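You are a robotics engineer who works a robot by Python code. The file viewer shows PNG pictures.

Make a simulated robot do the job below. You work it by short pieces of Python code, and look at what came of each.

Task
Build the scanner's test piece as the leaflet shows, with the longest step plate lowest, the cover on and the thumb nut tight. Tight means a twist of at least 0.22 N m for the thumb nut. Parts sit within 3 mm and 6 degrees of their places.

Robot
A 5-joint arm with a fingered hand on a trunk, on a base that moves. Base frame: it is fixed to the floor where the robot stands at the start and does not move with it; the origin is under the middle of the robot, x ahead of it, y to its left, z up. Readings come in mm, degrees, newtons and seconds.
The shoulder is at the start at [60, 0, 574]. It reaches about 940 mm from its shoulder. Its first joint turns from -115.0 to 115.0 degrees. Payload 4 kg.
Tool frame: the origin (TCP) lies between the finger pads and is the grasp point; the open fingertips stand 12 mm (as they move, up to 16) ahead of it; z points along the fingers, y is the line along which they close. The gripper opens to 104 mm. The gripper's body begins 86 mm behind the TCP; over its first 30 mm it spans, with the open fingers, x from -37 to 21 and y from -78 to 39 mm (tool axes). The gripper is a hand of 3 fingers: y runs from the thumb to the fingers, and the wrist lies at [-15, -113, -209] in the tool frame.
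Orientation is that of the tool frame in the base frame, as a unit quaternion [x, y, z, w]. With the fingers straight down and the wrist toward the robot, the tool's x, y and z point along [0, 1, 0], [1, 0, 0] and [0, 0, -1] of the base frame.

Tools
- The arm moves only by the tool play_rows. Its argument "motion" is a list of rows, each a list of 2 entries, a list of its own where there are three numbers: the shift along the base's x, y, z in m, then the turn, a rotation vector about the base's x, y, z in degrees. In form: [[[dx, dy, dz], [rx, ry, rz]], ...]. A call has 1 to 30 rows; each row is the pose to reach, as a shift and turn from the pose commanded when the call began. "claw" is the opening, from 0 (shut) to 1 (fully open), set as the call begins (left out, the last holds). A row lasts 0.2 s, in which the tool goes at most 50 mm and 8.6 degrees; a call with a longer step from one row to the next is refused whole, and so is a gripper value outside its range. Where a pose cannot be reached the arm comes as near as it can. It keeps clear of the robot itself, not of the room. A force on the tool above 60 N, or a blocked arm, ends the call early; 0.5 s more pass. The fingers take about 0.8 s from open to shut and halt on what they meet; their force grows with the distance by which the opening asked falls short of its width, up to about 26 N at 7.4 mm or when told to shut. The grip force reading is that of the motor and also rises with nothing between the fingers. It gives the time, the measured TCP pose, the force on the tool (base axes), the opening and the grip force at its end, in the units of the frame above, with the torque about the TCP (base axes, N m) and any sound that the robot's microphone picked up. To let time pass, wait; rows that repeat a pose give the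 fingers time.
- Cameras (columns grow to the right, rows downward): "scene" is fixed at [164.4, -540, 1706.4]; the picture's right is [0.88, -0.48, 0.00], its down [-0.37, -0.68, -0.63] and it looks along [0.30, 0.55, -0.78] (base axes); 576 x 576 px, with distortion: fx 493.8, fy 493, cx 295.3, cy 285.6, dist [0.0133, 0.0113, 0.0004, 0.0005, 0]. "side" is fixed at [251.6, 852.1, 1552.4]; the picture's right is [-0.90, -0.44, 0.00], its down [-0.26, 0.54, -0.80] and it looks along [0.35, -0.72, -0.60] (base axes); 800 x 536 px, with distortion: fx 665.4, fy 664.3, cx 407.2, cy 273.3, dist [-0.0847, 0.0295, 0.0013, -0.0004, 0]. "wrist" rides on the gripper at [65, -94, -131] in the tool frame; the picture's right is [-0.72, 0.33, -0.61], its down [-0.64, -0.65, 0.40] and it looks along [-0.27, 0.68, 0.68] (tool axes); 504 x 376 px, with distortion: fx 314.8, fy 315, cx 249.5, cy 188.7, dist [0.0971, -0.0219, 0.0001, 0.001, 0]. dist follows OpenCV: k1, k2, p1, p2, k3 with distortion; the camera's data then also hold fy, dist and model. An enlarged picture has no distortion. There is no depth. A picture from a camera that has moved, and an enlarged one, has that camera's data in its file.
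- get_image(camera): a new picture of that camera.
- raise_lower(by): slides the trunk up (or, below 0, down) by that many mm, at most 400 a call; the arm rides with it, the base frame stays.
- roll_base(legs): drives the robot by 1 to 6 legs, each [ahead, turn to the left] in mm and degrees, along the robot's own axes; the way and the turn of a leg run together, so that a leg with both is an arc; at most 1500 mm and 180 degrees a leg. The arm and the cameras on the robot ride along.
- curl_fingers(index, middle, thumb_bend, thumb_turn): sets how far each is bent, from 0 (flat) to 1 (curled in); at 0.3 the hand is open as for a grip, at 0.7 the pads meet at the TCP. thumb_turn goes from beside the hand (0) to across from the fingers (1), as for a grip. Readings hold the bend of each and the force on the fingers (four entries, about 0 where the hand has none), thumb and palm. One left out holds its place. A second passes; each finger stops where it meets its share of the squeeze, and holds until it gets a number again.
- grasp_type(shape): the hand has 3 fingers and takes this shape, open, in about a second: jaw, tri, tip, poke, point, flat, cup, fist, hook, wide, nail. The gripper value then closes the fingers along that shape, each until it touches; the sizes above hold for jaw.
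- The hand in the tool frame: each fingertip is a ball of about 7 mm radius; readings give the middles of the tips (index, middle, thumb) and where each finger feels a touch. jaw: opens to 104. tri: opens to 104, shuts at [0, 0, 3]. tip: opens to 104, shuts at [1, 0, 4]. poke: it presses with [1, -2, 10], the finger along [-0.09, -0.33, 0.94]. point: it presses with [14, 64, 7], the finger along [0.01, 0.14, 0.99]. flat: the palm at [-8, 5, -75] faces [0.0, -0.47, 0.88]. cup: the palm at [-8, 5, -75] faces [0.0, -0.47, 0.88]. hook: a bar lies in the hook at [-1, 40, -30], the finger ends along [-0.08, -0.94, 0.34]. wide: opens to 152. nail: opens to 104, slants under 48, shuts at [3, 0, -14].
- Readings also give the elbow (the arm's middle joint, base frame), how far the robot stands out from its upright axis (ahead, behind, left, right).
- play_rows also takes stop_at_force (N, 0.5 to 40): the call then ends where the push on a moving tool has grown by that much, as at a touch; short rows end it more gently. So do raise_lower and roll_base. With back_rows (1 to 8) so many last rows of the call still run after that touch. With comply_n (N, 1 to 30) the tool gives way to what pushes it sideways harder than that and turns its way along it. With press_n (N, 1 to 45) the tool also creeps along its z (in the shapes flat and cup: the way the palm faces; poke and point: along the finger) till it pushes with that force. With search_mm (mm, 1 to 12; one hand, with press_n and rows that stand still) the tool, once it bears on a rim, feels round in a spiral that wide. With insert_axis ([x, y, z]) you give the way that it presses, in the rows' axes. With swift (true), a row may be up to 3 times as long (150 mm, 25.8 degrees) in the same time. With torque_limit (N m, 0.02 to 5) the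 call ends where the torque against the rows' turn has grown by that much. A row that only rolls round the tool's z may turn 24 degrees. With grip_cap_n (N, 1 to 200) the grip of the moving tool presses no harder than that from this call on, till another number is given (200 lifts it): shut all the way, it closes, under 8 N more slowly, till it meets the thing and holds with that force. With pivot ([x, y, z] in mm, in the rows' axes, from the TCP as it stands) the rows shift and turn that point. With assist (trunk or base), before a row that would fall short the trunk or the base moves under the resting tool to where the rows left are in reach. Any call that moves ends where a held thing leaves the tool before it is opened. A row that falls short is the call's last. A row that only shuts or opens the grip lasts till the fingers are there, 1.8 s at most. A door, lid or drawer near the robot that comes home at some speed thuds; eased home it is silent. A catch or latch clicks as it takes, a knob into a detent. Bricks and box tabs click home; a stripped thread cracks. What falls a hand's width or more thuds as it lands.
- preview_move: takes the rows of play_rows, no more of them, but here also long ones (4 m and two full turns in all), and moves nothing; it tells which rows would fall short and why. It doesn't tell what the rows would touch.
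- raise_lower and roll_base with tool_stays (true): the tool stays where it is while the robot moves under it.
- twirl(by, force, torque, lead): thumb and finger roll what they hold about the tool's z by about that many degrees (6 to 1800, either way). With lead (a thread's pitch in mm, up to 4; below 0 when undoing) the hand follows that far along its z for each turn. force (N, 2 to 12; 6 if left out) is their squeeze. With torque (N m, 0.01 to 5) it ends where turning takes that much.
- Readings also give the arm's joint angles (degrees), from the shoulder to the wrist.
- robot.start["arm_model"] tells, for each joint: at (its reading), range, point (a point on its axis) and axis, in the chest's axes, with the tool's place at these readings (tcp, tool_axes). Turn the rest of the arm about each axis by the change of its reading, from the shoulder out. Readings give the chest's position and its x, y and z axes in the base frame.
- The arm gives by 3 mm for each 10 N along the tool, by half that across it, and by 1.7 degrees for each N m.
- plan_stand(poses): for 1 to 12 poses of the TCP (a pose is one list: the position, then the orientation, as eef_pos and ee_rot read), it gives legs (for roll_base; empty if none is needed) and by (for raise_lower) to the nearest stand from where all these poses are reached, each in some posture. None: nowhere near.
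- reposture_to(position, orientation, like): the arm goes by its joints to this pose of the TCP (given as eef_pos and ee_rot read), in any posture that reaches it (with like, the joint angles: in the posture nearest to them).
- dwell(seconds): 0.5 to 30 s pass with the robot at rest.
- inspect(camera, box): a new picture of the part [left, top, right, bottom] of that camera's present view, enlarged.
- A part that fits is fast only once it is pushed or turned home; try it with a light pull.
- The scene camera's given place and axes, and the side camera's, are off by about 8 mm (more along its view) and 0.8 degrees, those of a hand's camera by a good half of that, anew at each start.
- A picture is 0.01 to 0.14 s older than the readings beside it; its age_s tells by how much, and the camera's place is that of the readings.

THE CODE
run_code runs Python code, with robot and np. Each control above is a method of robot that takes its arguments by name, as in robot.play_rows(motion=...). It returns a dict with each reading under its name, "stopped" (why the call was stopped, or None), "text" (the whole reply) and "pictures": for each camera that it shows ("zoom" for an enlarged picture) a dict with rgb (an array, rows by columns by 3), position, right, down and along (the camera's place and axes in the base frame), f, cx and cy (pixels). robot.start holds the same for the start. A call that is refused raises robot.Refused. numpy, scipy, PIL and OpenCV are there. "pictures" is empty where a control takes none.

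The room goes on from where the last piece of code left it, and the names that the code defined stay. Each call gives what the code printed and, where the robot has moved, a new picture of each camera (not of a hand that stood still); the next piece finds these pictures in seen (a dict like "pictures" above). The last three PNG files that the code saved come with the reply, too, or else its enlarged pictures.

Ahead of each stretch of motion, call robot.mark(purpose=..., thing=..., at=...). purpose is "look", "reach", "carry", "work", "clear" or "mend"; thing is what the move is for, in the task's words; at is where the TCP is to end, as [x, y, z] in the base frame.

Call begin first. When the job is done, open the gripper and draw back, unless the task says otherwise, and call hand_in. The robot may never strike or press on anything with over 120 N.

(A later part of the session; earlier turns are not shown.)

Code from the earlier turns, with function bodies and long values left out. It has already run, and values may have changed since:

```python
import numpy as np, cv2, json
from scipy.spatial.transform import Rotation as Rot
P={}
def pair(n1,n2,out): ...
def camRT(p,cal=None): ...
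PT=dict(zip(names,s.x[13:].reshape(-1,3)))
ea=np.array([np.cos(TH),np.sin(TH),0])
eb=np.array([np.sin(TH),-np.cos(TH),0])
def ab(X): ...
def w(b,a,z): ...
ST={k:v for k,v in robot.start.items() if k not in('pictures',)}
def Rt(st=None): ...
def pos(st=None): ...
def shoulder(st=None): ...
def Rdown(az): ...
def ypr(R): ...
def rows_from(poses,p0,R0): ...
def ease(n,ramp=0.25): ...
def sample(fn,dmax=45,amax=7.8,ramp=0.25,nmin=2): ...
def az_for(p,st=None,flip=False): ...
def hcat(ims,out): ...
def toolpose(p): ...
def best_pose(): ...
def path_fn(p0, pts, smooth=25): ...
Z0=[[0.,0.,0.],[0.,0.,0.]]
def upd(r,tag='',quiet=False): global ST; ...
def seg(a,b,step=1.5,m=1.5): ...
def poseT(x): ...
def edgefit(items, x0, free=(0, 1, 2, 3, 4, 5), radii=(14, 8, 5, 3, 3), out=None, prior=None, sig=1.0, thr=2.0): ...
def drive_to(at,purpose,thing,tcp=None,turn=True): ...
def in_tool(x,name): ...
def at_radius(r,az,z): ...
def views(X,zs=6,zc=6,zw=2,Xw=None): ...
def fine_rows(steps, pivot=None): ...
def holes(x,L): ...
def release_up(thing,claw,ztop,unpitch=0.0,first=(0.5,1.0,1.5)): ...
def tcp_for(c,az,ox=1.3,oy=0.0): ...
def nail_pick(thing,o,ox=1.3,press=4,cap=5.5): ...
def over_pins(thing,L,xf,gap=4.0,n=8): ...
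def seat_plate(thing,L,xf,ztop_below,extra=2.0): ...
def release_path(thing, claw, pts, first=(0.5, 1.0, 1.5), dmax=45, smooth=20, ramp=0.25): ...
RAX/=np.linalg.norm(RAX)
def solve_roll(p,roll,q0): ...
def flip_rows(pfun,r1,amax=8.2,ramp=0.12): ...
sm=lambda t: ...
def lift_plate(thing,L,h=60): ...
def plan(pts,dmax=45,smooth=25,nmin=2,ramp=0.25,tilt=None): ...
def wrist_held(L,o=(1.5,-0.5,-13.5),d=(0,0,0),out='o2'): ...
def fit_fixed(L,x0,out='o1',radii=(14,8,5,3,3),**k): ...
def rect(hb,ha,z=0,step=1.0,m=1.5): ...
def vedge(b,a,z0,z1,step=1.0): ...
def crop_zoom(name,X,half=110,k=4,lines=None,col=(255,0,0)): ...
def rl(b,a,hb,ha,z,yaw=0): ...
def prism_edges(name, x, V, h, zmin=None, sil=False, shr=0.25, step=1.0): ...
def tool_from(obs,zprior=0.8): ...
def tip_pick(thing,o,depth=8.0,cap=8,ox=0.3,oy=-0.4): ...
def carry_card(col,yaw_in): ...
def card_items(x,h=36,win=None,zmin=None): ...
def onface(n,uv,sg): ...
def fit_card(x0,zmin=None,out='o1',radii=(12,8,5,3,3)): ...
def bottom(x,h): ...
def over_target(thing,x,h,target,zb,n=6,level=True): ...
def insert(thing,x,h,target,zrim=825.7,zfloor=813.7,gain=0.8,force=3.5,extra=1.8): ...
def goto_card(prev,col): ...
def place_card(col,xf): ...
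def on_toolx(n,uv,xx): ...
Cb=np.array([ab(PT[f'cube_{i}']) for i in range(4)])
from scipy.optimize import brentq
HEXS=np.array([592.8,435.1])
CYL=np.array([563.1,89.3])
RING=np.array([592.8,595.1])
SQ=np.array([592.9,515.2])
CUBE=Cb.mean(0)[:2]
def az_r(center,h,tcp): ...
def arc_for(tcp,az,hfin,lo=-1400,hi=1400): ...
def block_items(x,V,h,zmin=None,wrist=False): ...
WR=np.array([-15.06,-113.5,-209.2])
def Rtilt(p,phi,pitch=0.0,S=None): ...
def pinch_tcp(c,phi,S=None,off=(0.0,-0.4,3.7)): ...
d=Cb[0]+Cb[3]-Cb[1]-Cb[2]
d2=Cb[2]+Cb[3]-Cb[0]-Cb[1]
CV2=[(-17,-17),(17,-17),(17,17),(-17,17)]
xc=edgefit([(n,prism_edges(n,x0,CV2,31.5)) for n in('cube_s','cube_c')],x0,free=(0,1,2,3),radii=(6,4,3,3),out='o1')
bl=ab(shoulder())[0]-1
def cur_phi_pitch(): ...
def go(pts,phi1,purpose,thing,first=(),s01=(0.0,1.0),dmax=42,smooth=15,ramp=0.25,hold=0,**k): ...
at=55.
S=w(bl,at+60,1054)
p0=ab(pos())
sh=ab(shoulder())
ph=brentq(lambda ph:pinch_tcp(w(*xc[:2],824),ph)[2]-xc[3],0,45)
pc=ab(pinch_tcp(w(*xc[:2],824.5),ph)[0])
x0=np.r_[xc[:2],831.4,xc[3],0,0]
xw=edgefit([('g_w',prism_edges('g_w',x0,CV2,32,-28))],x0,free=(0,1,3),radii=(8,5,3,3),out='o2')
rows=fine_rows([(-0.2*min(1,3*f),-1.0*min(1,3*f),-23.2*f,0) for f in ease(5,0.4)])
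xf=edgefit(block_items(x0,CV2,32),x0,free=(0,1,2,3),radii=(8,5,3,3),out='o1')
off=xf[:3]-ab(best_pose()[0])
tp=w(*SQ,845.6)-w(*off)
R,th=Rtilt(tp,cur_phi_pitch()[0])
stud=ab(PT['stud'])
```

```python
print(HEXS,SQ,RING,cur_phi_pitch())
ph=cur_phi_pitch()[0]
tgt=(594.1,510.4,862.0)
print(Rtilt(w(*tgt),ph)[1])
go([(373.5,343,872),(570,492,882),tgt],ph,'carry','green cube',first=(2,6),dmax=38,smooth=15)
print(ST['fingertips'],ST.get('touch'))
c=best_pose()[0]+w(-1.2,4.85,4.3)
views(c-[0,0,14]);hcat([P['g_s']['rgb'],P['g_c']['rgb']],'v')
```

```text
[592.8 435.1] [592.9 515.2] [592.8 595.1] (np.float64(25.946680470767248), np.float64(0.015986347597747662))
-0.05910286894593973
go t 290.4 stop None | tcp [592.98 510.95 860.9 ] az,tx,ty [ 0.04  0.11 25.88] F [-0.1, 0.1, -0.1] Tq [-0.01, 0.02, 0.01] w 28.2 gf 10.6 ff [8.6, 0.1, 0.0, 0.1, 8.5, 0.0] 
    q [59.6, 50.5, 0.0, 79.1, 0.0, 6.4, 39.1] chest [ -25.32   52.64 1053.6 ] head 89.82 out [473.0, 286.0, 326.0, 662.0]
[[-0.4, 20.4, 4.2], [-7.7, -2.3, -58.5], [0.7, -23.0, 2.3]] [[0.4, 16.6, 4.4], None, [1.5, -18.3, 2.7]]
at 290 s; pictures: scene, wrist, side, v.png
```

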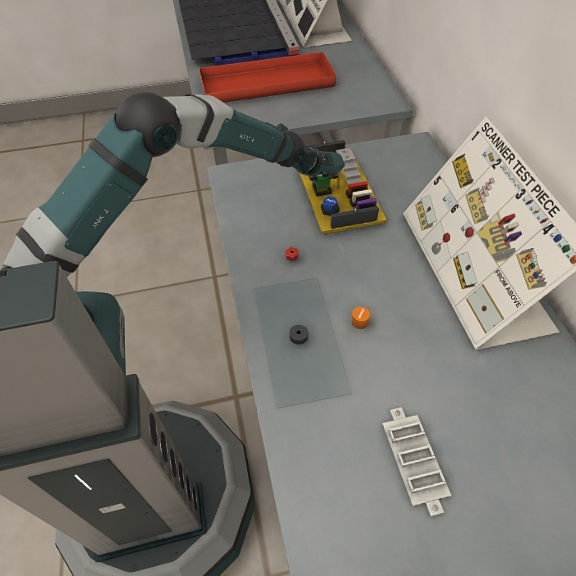

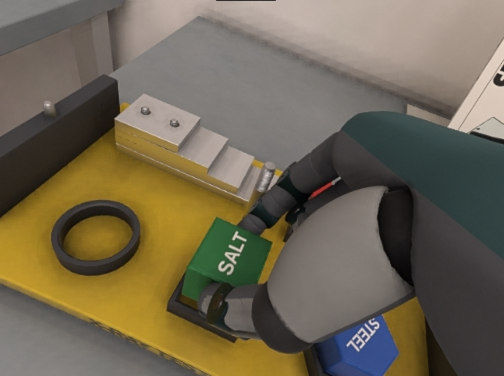

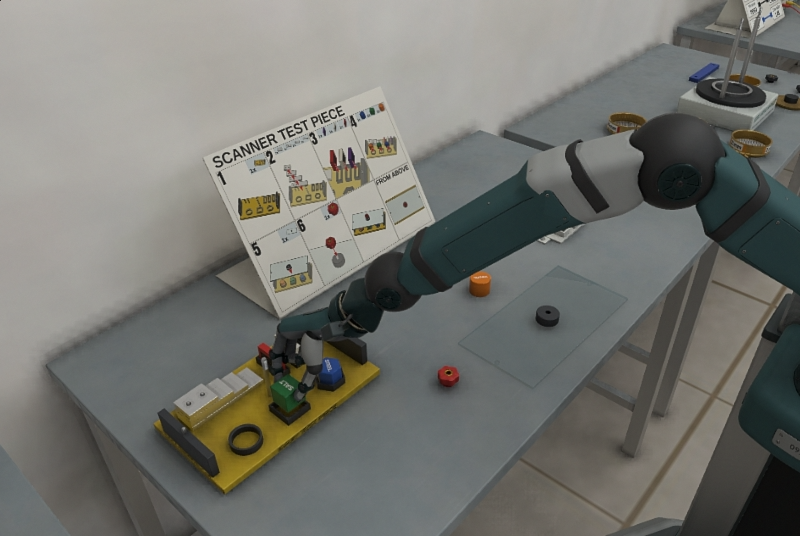

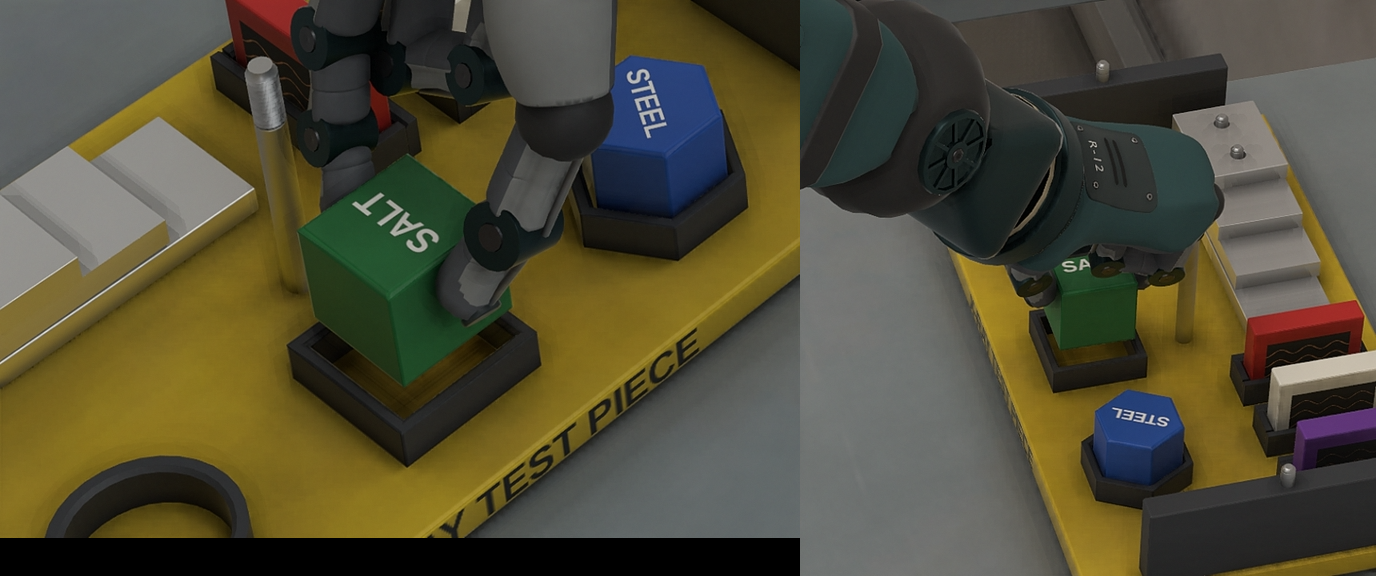

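```python
x0=np.r_[ab(c),0,0,0]
x=edgefit(block_items(x0,CV2,32),x0,free=(0,1,2,3),out='f',radii=(12,8,5,3,3))
x=edgefit(block_items(x,CV2,32)+[('g_w',prism_edges('g_w',x,CV2,32))],x,out='f',radii=(8,5,3,3),prior=[5,5,5,5,5,5])
print(bottom(x,32))
```

```text
fit [592.09 514.4  865.49   0.04   0.     0.  ] n [248, 190] med 0.69 inl 0.68
fit [591.95 514.63 865.75  -0.04  -0.66   0.11] n [248, 191, 118] med 0.58 inl 0.63
[591.89 514.26 833.75]
at 290 s; pictures: f.png
```

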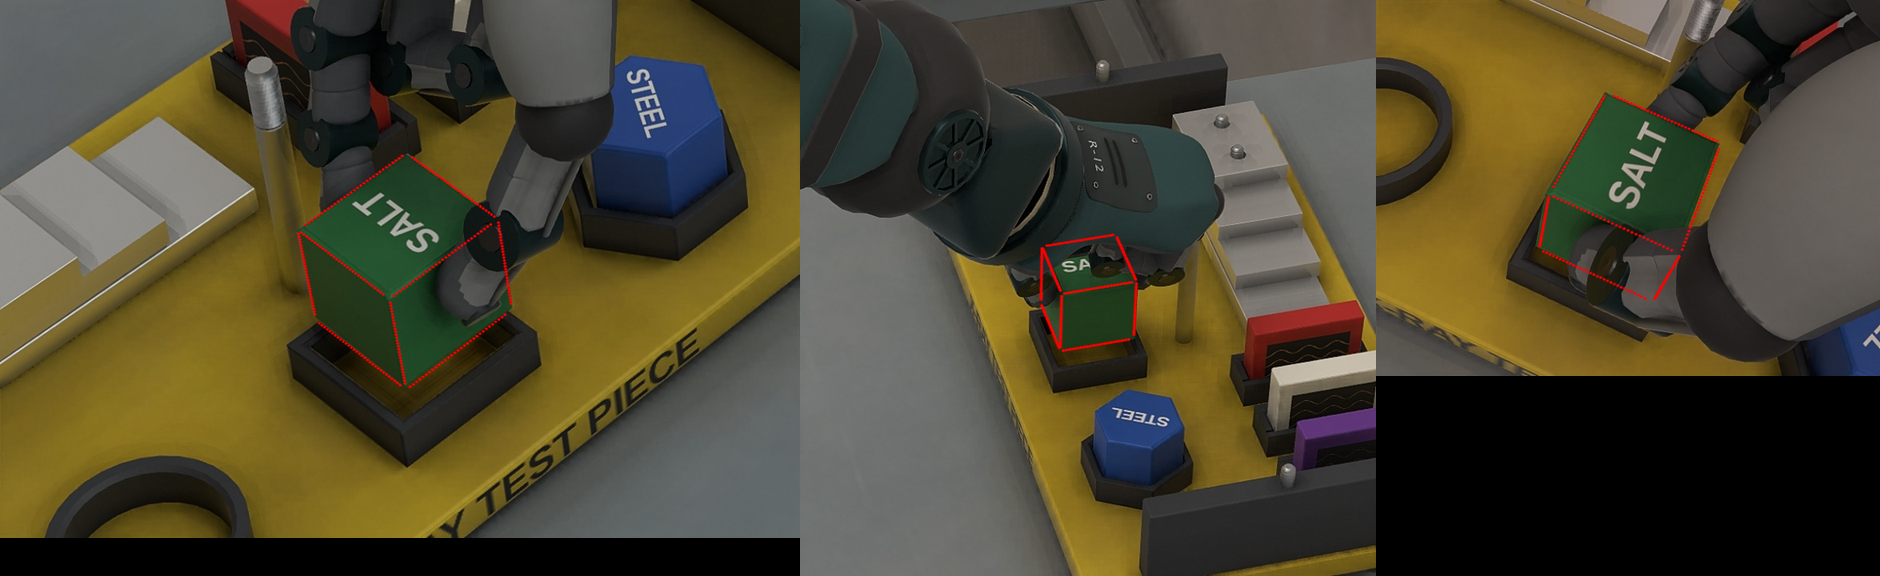

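```python
x=insert('green cube',x,32,SQ,gain=0.9)
views(w(*x[:3])-[0,0,10])
x=edgefit(block_items(x,CV2,32,zmin=-17),x,out='f',radii=(8,5,3,3),prior=[5,5,5,5,3,3])
```

```text
insert t 292.3 stop stopped in row 7: the force on the tool changed by as much as was asked; the commanded pose now lies on the row's line, as far along as the tool got | tcp [594.94 511.38 850.2 ] az,tx,ty [-0.13  0.07 25.96] F [-1.3, 0.6, -0.6] Tq [0.01, 0.06, 0.05] w 28.1 gf 10.1 ff [8.6, 0.1, 0.1, 0.1, 8.8, 0.0] 
    q [59.5, 51.9, 0.0, 78.5, 0.0, 5.5, 39.1] chest [ -25.29   52.54 1053.6 ] head 89.82 out [475.0, 286.0, 326.0, 663.0]
wanted 20.04788175813826 went 11.082649255187334 [[-0.4, 20.4, 4.2], [-7.7, -2.3, -58.5], [0.7, -23.0, 2.3]] [[0.9, 16.5, 3.6], None, [1.8, -18.4, 3.8]]
fit [593.48 516.01 853.95   0.08  -0.64   0.32] n [153, 108] med 0.34 inl 0.76
at 292 s; pictures: scene, wrist, side, f.png
```

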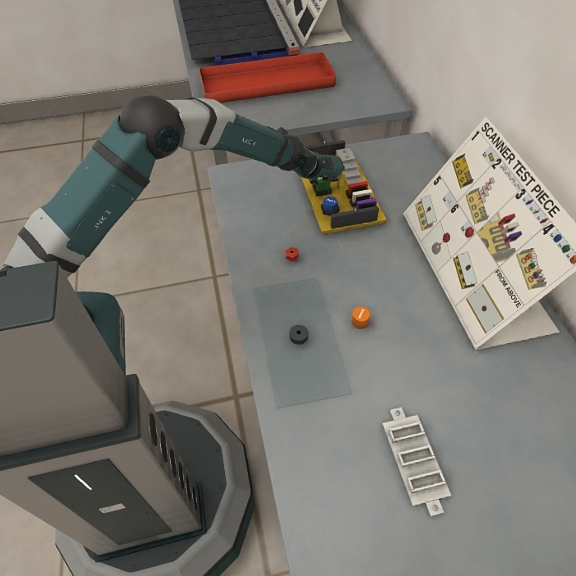

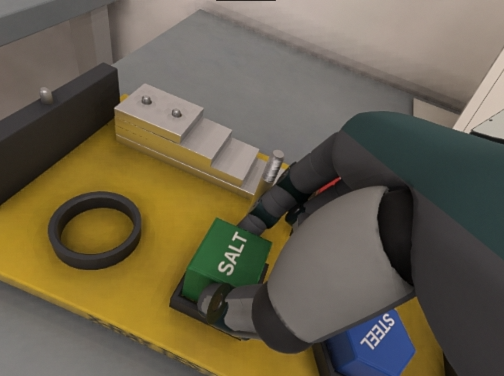

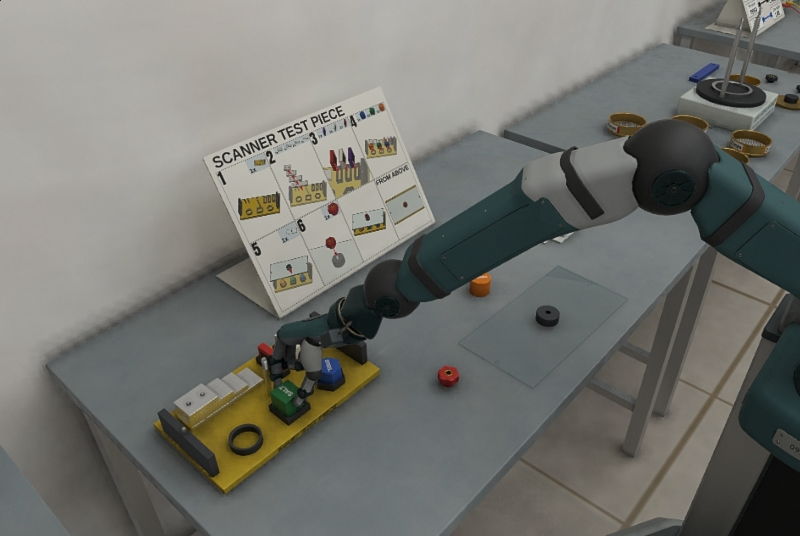

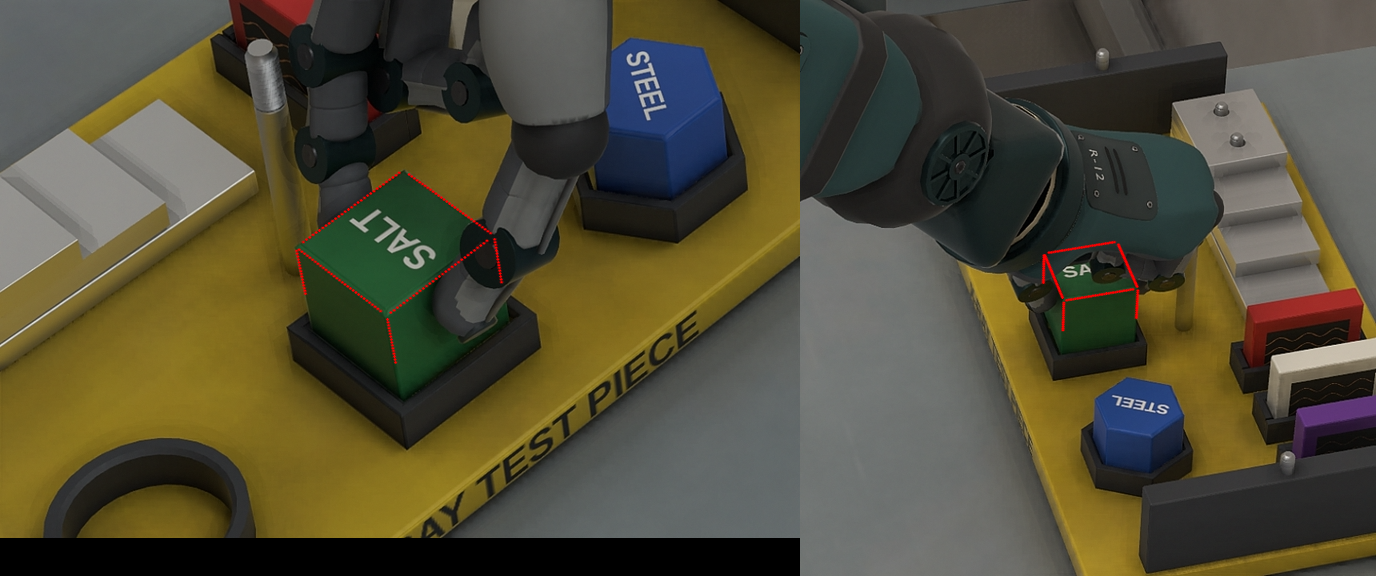

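```python
print(ab(np.array(ST['force'])))
B=bottom(x,32);print(B);d=(np.array(SQ)-B[:2])*0.9;tot=B[2]-813.7
z0=best_pose()[0][2]
robot.mark(purpose='carry',thing='green cube',at=[float(v) for v in pos()+[0,0,-tot]])
zs=[0.6,2.4,4.4,tot-2,tot-0.8,tot+0.2,tot+1.2,tot+2]
upd(robot.play_rows(motion=fine_rows([(d[0],d[1],-z,0) for z in zs]),stop_at_force=5),'insert');dz=best_pose()[0][2]-z0;print(tot,dz,ST['fingertips'],ST.get('touch'))
x=x+np.r_[d,dz,0,0,0]
views(w(*x[:3])-[0,0,10])
x=edgefit(block_items(x,CV2,32,zmin=-15),x,out='f',radii=(8,5,3,3),prior=[5,5,5,5,3,3])
```

```text
[-1.41  0.24 -0.6 ]
[593.3  515.65 821.96]
insert t 294.1 stop None | tcp [594.06 511.56 841.  ] az,tx,ty [ 0.03  0.06 26.12] F [-0.6, -0.2, 1.4] Tq [0.0, 0.02, 0.03] w 28.1 gf 9.9 ff [8.6, 0.1, 0.0, 0.0, 8.9, 0.0] 
    q [59.5, 52.8, 0.0, 78.6, 0.0, 4.5, 39.1] chest [ -25.39   52.51 1053.7 ] head 89.81 out [474.0, 286.0, 326.0, 662.0]
8.255577510562489 -9.280668334227812 [[-0.4, 20.4, 4.2], [-7.7, -2.3, -58.5], [0.7, -23.0, 2.3]] [[-0.5, 15.7, 3.7], None, [1.1, -17.7, 2.9]]
fit [592.84 515.52 845.23  -0.37   0.17  -0.21] n [148, 96] med 0.37 inl 0.79
at 294 s; pictures: scene, wrist, side, f.png
```

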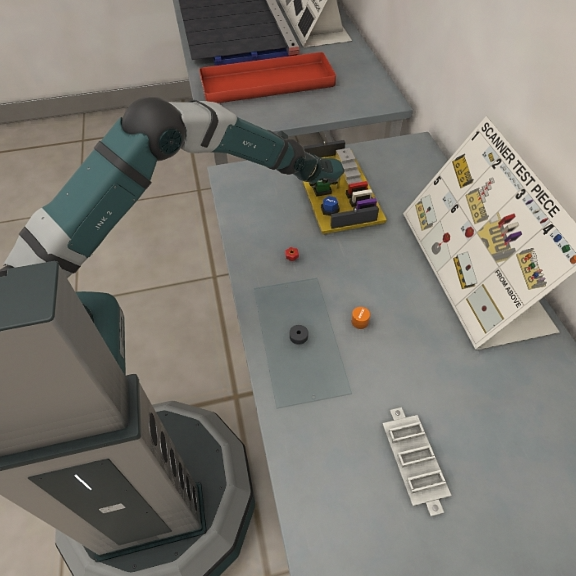

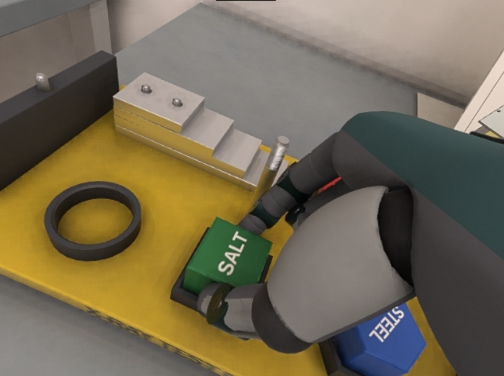

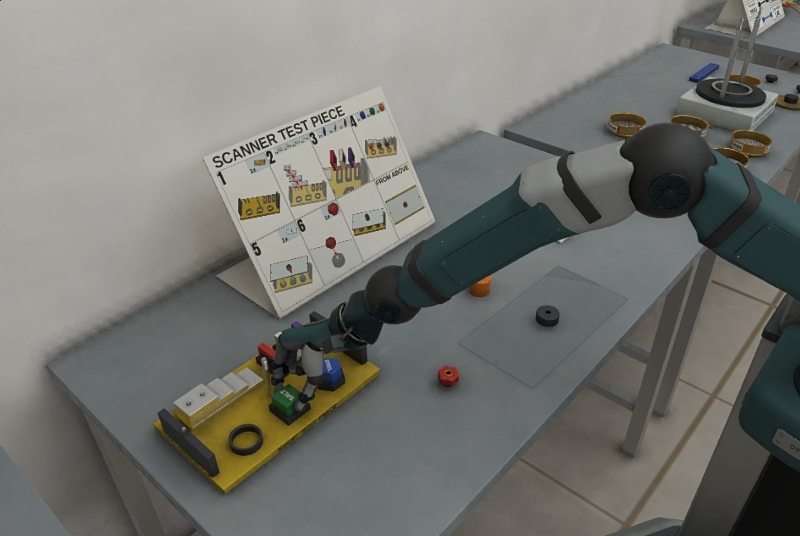

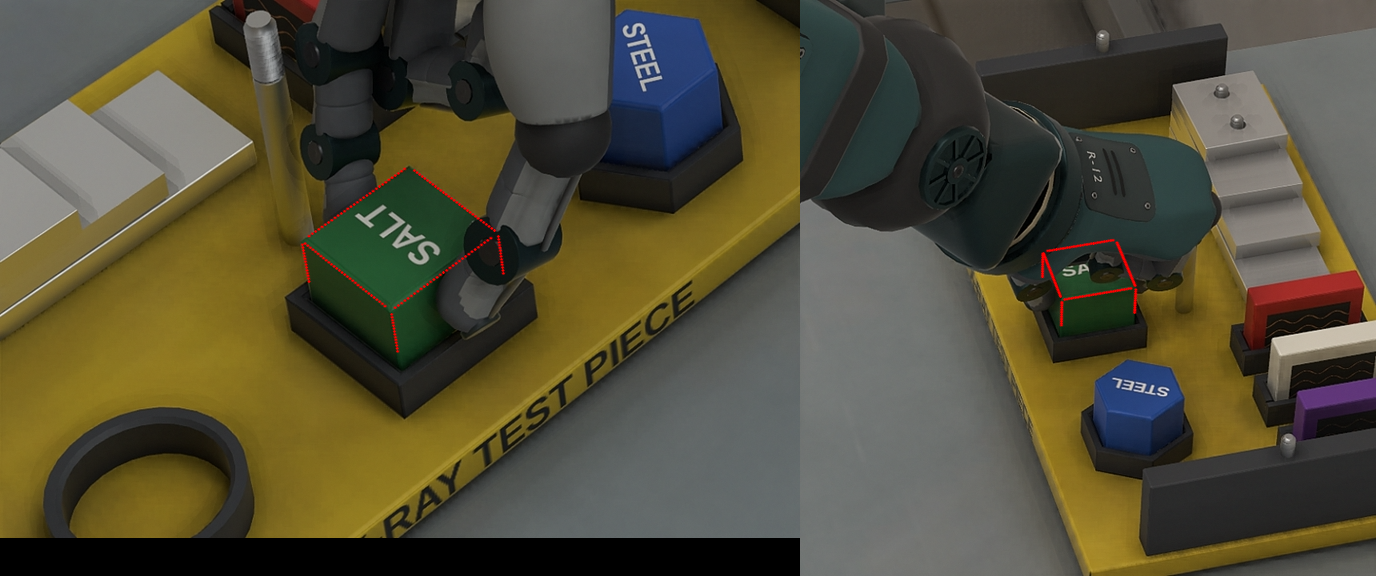

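```python
p=ab(best_pose()[0]);ph=cur_phi_pitch()[0]
go([(p[0]-1,p[1],872),(p[0]-14,p[1]-12,903)],ph,'clear','green cube',first=(0.5,1.0,1.5),dmax=30,smooth=8,claw=0.41)
az=az_for(w(CYL[0],CYL[1],850));t=tcp_for(CYL,az,0.3,-0.4);print(az,t)
go([(565,300,915),(t[0],t[1]+10,890),(t[0],t[1],858)],0.0,'reach','orange cylinder',s01=(0.0,0.7),dmax=46,smooth=25,claw=0.56)
views(w(CYL[0],CYL[1],818))
hcat([P['g_s']['rgb'],P['g_c']['rgb'],P['g_w']['rgb']],'v')
```

```text
go t 296.4 stop None | tcp [579.89 499.16 901.1 ] az,tx,ty [-0.17 -0.08 25.98] F [0.6, 0.2, 0.1] Tq [0.03, 0.02, 0.04] w 42.7 gf 0.0 ff [0.0, 0.0, 0.0, 0.0, 0.0, 0.0] 
    q [59.9, 43.9, 0.0, 84.0, 0.0, 7.9, 38.9] chest [ -25.22   52.66 1053.6 ] head 89.81 out [461.0, 286.0, 326.0, 654.0]
-3.7406919056933257 [563.48  88.97]
go t 299.5 stop None | tcp [562.25  89.78 858.4 ] az,tx,ty [-3.61  0.35  0.11] F [0.6, 0.2, 0.1] Tq [-0.03, 0.01, -0.01] w 56.3 gf 0.1 ff [0.0, 0.0, 0.0, 0.0, 0.1, 0.0] 
    q [93.4, 33.5, 0.0, 106.6, 0.0, 3.2, 0.0] chest [ -25.19   52.57 1053.6 ] head 89.82 out [286.0, 286.0, 326.0, 643.0]
at 299 s; pictures: scene, wrist, side, v.png
```

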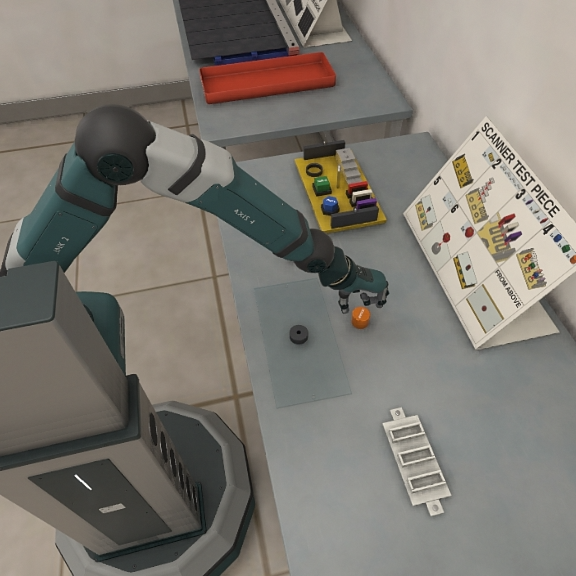

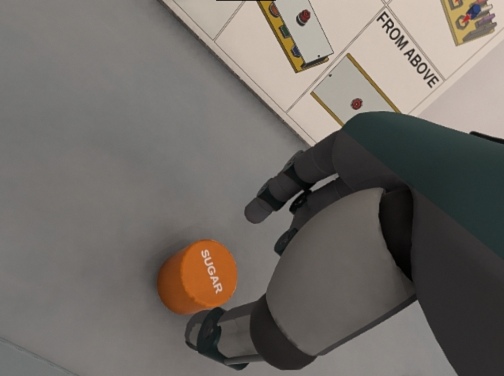

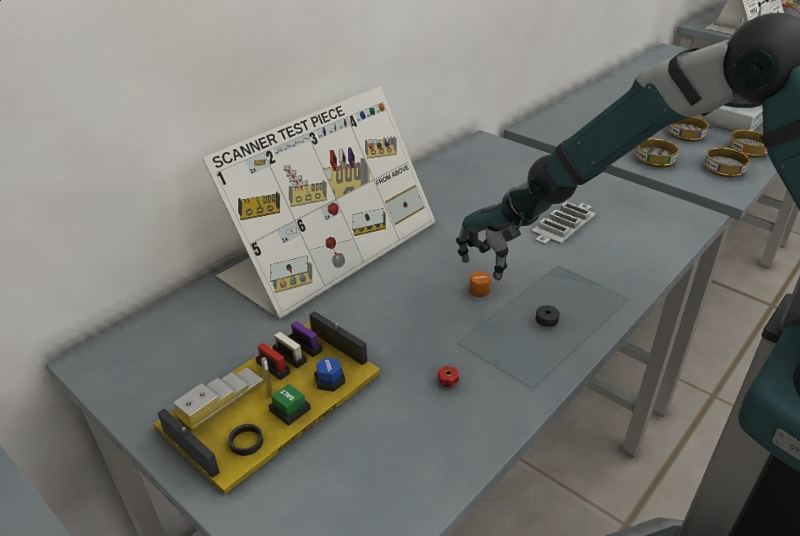

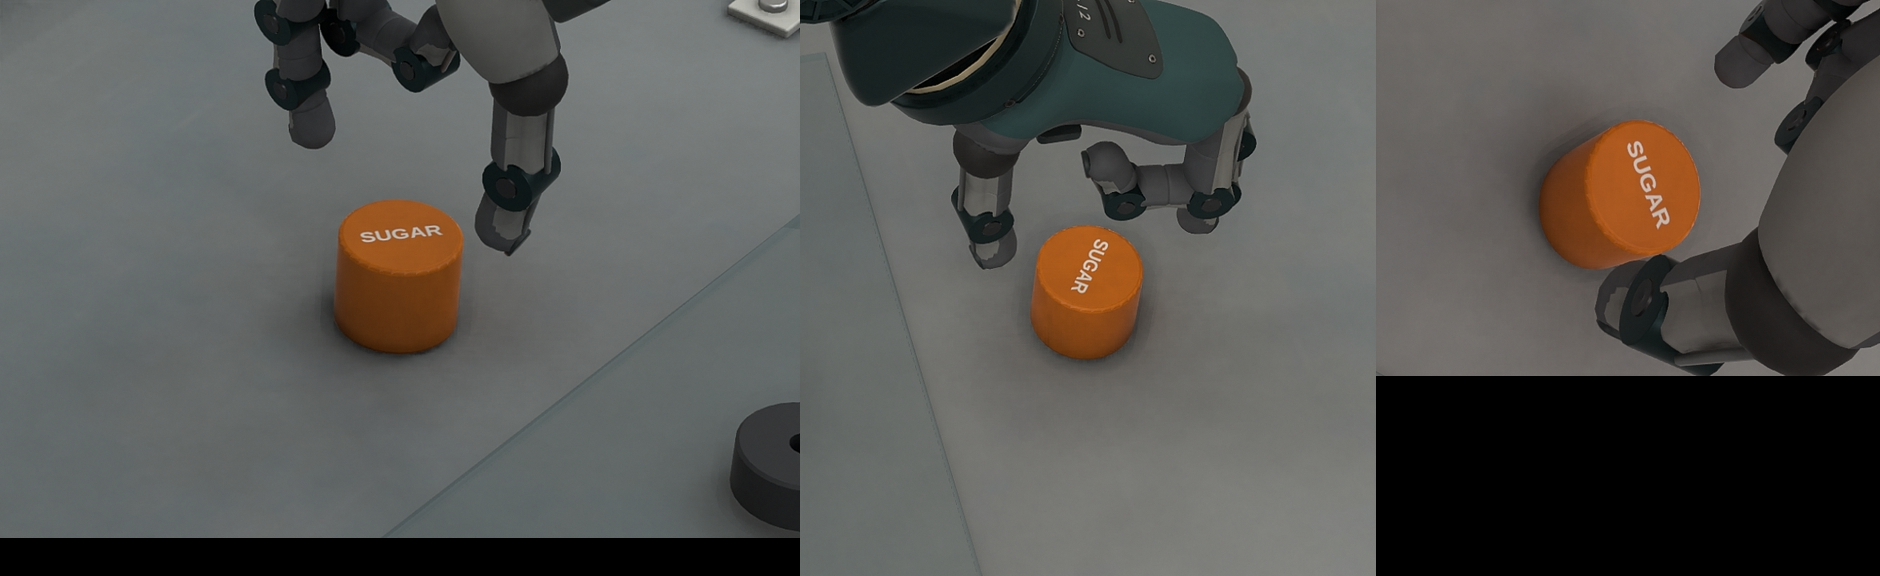

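```python
def cyl_edges(name,x,r,h,zmin=None,shr=0.35,top_all=False):
    t,R=poseT(x);cam=R.T@(camRT(P[name])[1]-t);a0=np.arctan2(cam[1],cam[0]);d=np.hypot(*cam[:2]);al=np.arccos(min(r/d,0.999));E=[]
    def arc(a,b,z,rr):
        s=np.linspace(a,b,int(abs(b-a)*rr));return np.c_[rr*np.cos(s),rr*np.sin(s),np.full_like(s,z),-np.sin(s),np.cos(s),0*s]
    E.append(arc(a0+al+0.1,a0+2*np.pi-al-0.1,-shr,r-shr));E.append(arc(a0-al+0.1,a0+al-0.1,-h+shr,r-shr))
    if top_all: E.append(arc(a0-al,a0+al,-shr,r-shr))
    for s in(-1,1):
        q=r*np.array([np.cos(a0+s*al),np.sin(a0+s*al)]);E.append(seg(np.r_[q,0],np.r_[q,-h],1.0,2.0))
    E=np.concatenate(E);return E if zmin is None else E[E[:,2]>zmin]
x0=np.r_[CYL,831,0,0,0]
for r in (17.5,18,18.5,19):
    x=edgefit([(n,cyl_edges(n,x0,r,31.7)) for n in('g_s','g_c')],x0,free=(0,1,2),radii=(10,6,4,3))
```

```text
fit [561.44  89.44 830.75   0.     0.     0.  ] n [84, 97] med 0.61 inl 0.64
fit [561.95  89.54 832.41   0.     0.     0.  ] n [113, 98] med 0.72 inl 0.58
fit [562.65  89.5  831.96   0.     0.     0.  ] n [156, 162] med 1.1 inl 0.48
fit [563.01  89.42 831.42   0.     0.     0.  ] n [164, 164] med 0.26 inl 0.96
at 299 s; pictures: none, as the robot has not moved
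```

```python
for r in (18.8,19.2,19.5):
    x=edgefit([(n,cyl_edges(n,x0,r,31.7)) for n in('g_s','g_c')],x0,free=(0,1,2),radii=(10,6,4,3))
RC=19.1
x=edgefit([(n,cyl_edges(n,x0,RC,31.7)) for n in('g_s','g_c')],x0,free=(0,1,2),radii=(10,6,4,3))
xw=edgefit([('g_w',cyl_edges('g_w',x,RC,31.7))],x,free=(0,1,),radii=(10,6,4,3))
edgefit([(n,cyl_edges(n,x,RC,31.7)) for n in('g_s','g_c','g_w')],x,free=(0,1,2),radii=(4,3),out='f')
print(in_tool(x,'g_w'),in_tool(xw,'g_w'),ST['fingertips'])
p0,R0=best_pose();print(R0.T@(w(*x[:3])-p0))
```

```text
fit [563.    89.44 831.49   0.     0.     0.  ] n [160, 164] med 0.47 inl 0.94
fit [562.94  89.38 831.4    0.     0.     0.  ] n [166, 166] med 0.53 inl 0.83
fit [562.45  89.23 831.44   0.     0.     0.  ] n [129, 165] med 0.72 inl 0.58
fit [562.98  89.41 831.43   0.     0.     0.  ] n [165, 166] med 0.34 inl 0.92
fit [562.94  89.31 831.43   0.     0.     0.  ] n [163] med 0.61 inl 0.64
fit [562.97  89.36 831.38   0.     0.     0.  ] n [165, 166, 163] med 0.38 inl 0.8
(array([ 1.01, -0.77, 25.99]), array([-0.08, -0.29,  3.46])) (array([ 0.92, -0.81, 25.99]), array([-0.08, -0.29,  3.46])) [[0.0, 35.7, 4.5], [-7.8, -4.7, -47.3], [0.0, -37.4, 2.2]]
[ 0.32  0.07 26.48]
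at 299 s; pictures: f.png
```

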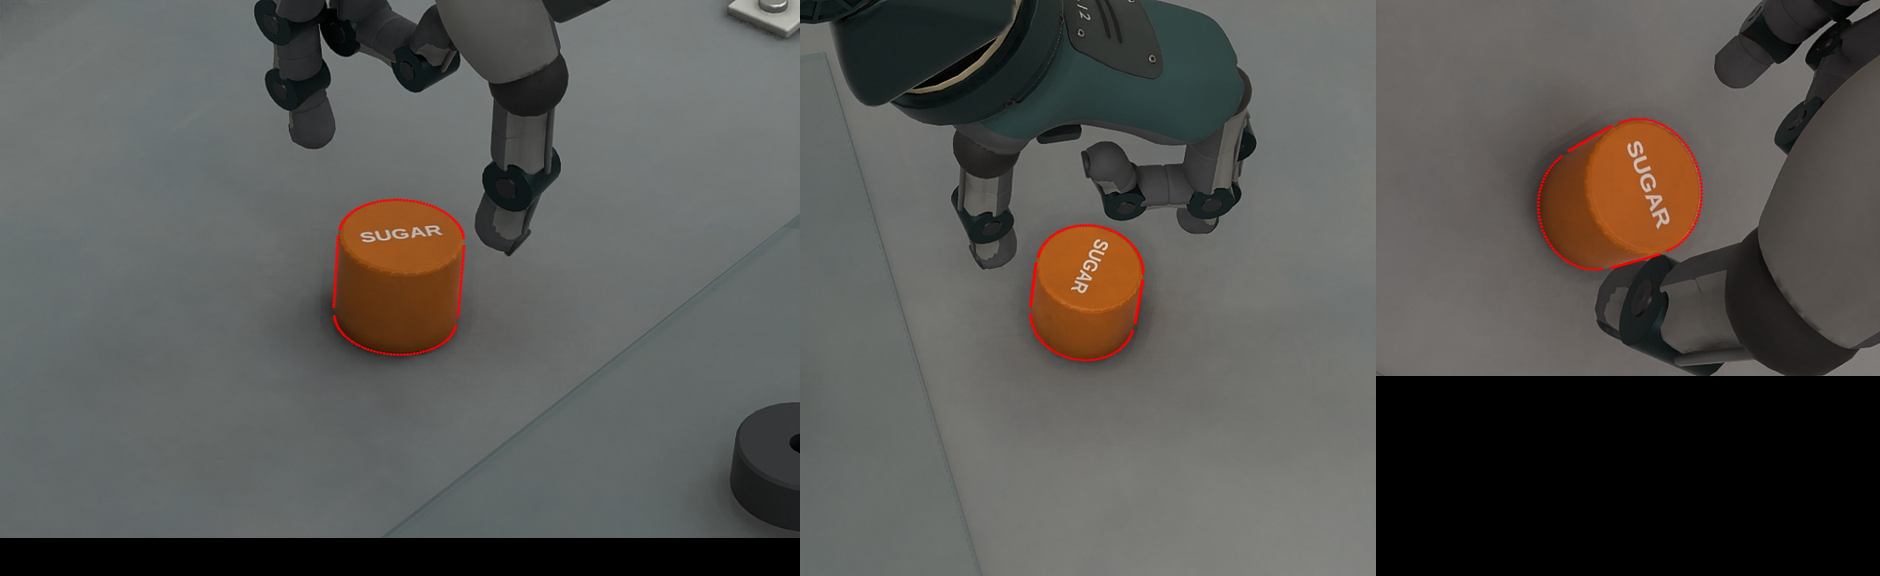

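```python
RC=19.0
tip_pick('orange cylinder',(0.8,-0.5,26.2),depth=8.5,cap=10)
views(w(CYL[0],CYL[1],818))
x=edgefit([(n,cyl_edges(n,x,RC,31.7)) for n in('g_s','g_c','g_w')],x,free=(0,1,2,4,5),radii=(6,4,3),out='f',prior=[5,5,5,5,3,3])
print(in_tool(x,'g_w'))
```

```text
down t 300.9 stop None | tcp [562.49  90.05 827.4 ] az,tx,ty [-3.61  0.32 -0.05] F [0.4, -0.3, -0.2] Tq [0.01, 0.0, -0.01] w 56.3 gf 0.0 ff [0.0, 0.1, 0.1, 0.1, 0.0, 0.0] 
    q [93.5, 37.2, 0.0, 106.6, 0.0, -0.5, -0.1] chest [ -25.19   52.57 1053.6 ] head 89.82 out [286.0, 286.0, 326.0, 643.0]
close t 303.0 stop None | tcp [562.47  90.14 827.4 ] az,tx,ty [-3.61  0.32 -0.05] F [-0.1, -0.1, 0.8] Tq [0.0, 0.02, -0.02] w 32.3 gf 10.1 ff [9.2, 0.0, 0.1, 0.0, 9.2, 0.0] 
    q [93.5, 37.2, 0.0, 106.6, 0.0, -0.5, -0.1] chest [ -25.29   52.54 1053.6 ] head 89.81 out [286.0, 286.0, 326.0, 636.0]
[[-0.2, 23.2, 3.7], [-8.6, -4.6, -54.2], [0.4, -24.0, 3.5]] [[0.2, 19.5, 3.6], None, [-0.2, -18.9, 2.8]]
fit [562.94  89.54 831.72   0.    -0.24   0.1 ] n [149, 143, 124] med 0.49 inl 0.68
(array([ 1.39, -1.03, -2.86]), array([-0.27, -0.2 ,  3.56]))
at 303 s; pictures: scene, wrist, side, f.png
```

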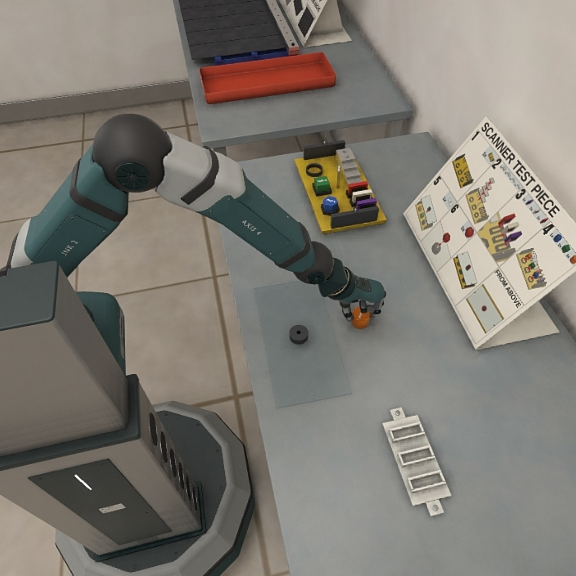

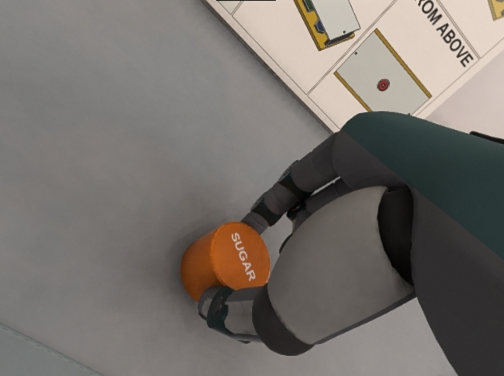

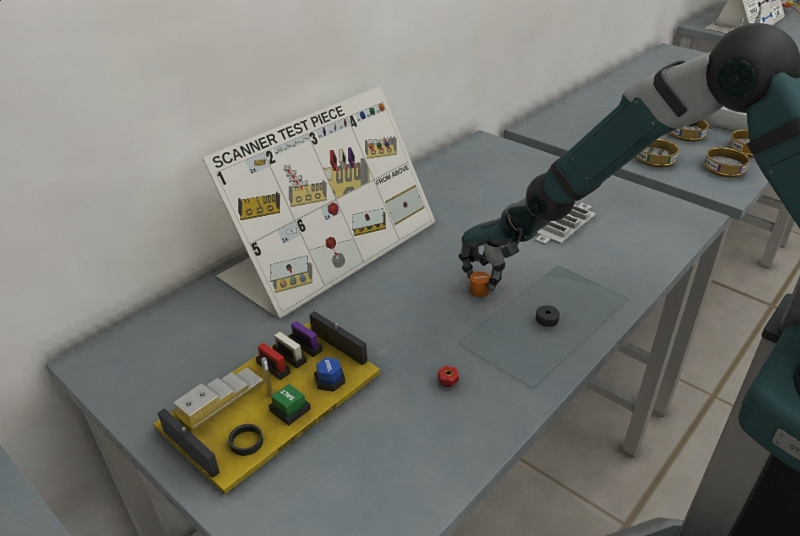

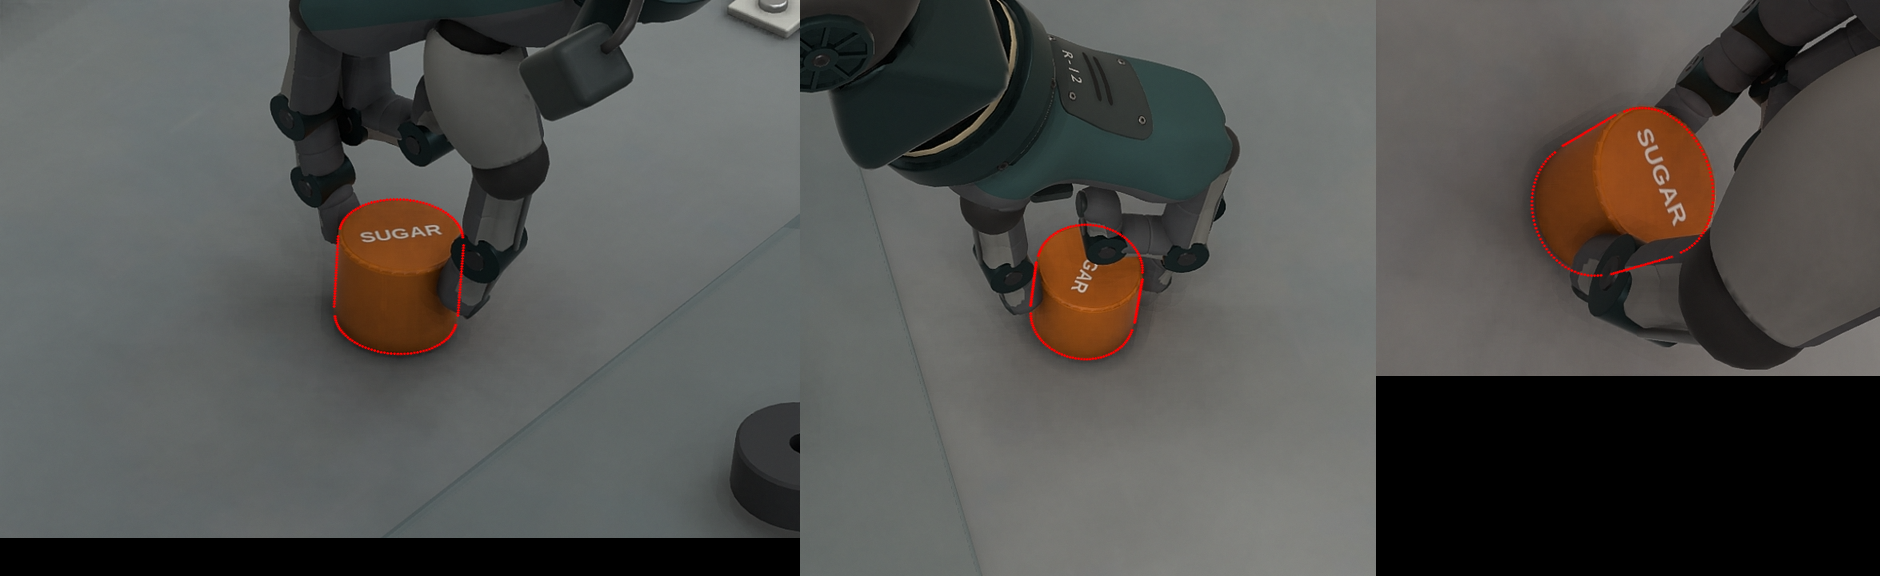

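```python
az=az_for(w(RING[0],RING[1],860));t=tcp_for(RING,az,0.8,-0.4);print(az,t)
pts=[(562.5,92,865),(560,300,908),(570,520,908),(t[0]-1,t[1]-3,893),(t[0],t[1],859.5)]
go(pts,0.0,'carry','orange cylinder',first=(2,6),dmax=42,smooth=18)
print(ST['fingertips'],ST.get('touch'))
p0,R0=best_pose();c=p0+R0@np.array([0.8,-0.4,-3.7])
views(c-[0,0,14]);x0=np.r_[ab(c),0,0,0]
x=edgefit([(n,cyl_edges(n,x0,RC,31.7)) for n in('g_s','g_c','g_w')],x0,free=(0,1,2,4,5),radii=(10,6,4,3),out='f',prior=[5,5,5,5,3,3]);print(bottom(x,31.7))
```

```text
36.888558026072076 [593.6 594.7]
go t 307.6 stop None | tcp [592.13 595.11 859.5 ] az,tx,ty [36.63 -0.03  0.16] F [-0.7, -0.5, -0.7] Tq [0.0, -0.01, 0.02] w 31.9 gf 10.4 ff [9.0, 0.1, 0.0, 0.1, 9.0, 0.0] 
    q [52.8, 65.7, 0.0, 45.0, 0.0, 32.2, 0.3] chest [ -25.15   52.78 1053.6 ] head 89.82 out [587.0, 286.0, 326.0, 662.0]
[[-0.2, 23.2, 3.7], [-7.7, -2.7, -59.1], [0.4, -24.0, 3.5]] [[-0.1, 18.5, 3.5], None, [0.1, -18.0, 2.6]]
fit [592.27 596.83 863.81   0.     0.24   0.28] n [142, 152, 62] med 0.53 inl 0.75
[592.12 596.96 832.11]
at 308 s; pictures: scene, wrist, side, f.png
```

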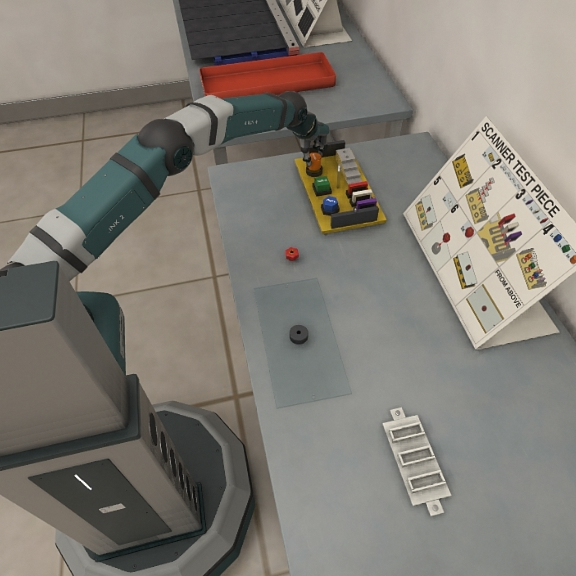

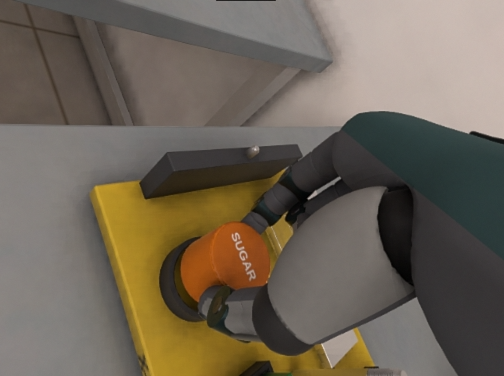

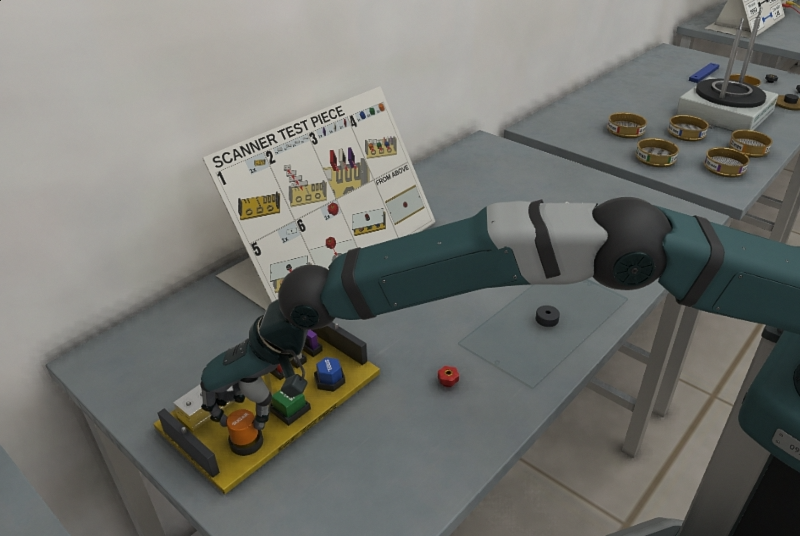

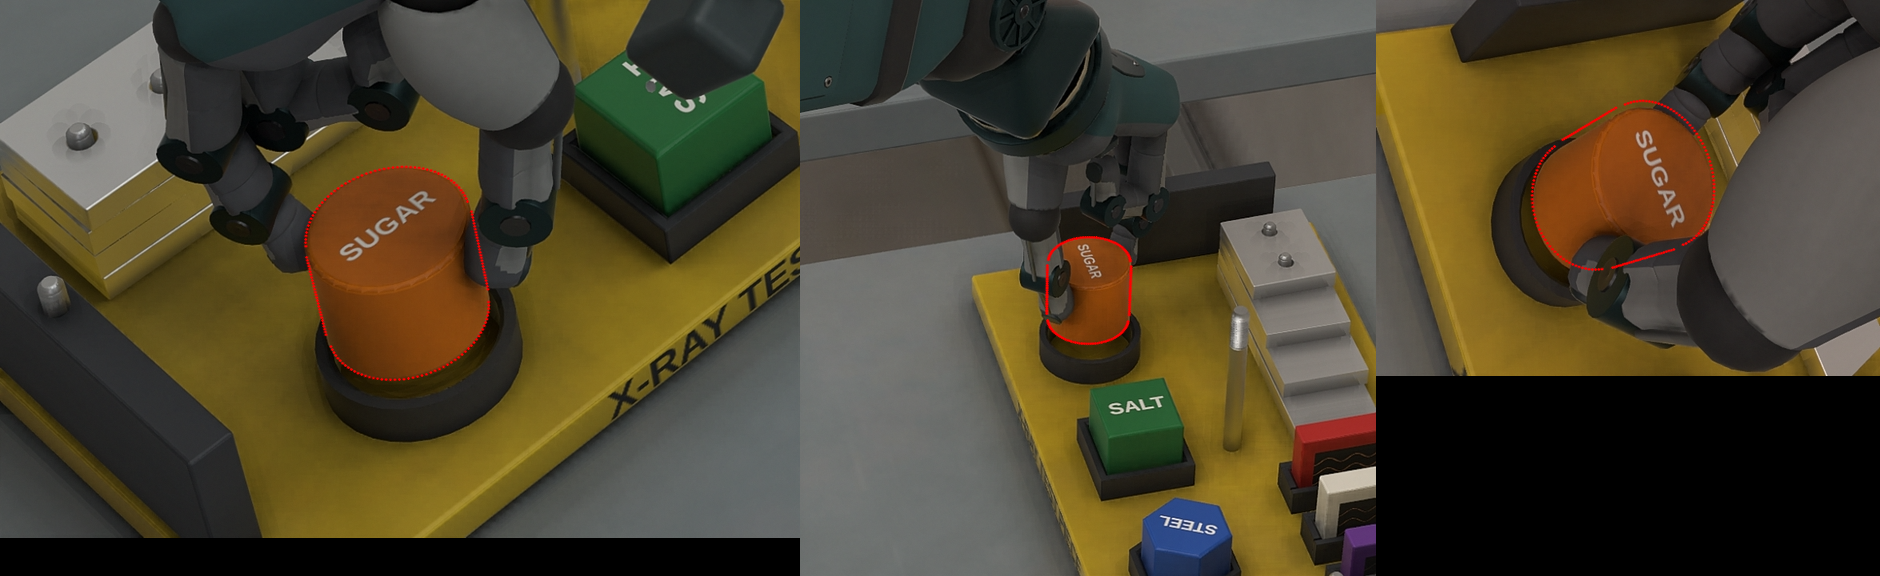

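```python
x=edgefit([(n,cyl_edges(n,x,RC,31.7)) for n in('g_s','g_c')],x,free=(0,1,2,4,5),radii=(4,3),prior=[5,5,5,5,3,3]);print(bottom(x,31.7))
x=insert('orange cylinder',x,31.7,RING,gain=0.85,force=4.5,extra=2.2)
views(w(*x[:3])-[0,0,10])
x=edgefit([(n,cyl_edges(n,x,RC,31.7,zmin=-14)) for n in('g_s','g_c')],x,free=(0,1,2,4,5),radii=(8,5,3),out='f',prior=[5,5,5,5,2,2]);print(bottom(x,31.7))
```

```text
fit [592.26 596.84 863.82   0.     0.23   0.24] n [142, 153] med 0.43 inl 0.81
[592.12 596.97 832.12]
insert t 310.0 stop None | tcp [593.27 595.11 840.7 ] az,tx,ty [36.63 -0.13  0.22] F [-1.5, 0.9, 3.0] Tq [-0.02, 0.02, -0.02] w 31.9 gf 9.9 ff [9.1, 0.0, 0.0, 0.1, 10.2, 0.0] 
    q [52.9, 67.5, 0.0, 44.7, 0.0, 30.7, 0.2] chest [ -25.58   52.46 1053.7 ] head 89.82 out [585.0, 286.0, 326.0, 663.0]
wanted 18.420894262155798 went 18.228706534871435 [[-0.2, 23.2, 3.7], [-7.7, -2.7, -59.1], [0.4, -24.0, 3.5]] [[0.1, 18.6, 4.4], None, [0.0, -19.3, 3.2]]
fit [593.55 595.48 845.48   0.     1.71  -0.9 ] n [70, 70] med 0.29 inl 0.89
[594.05 596.42 813.8 ]
at 310 s; pictures: scene, wrist, side, f.png
```

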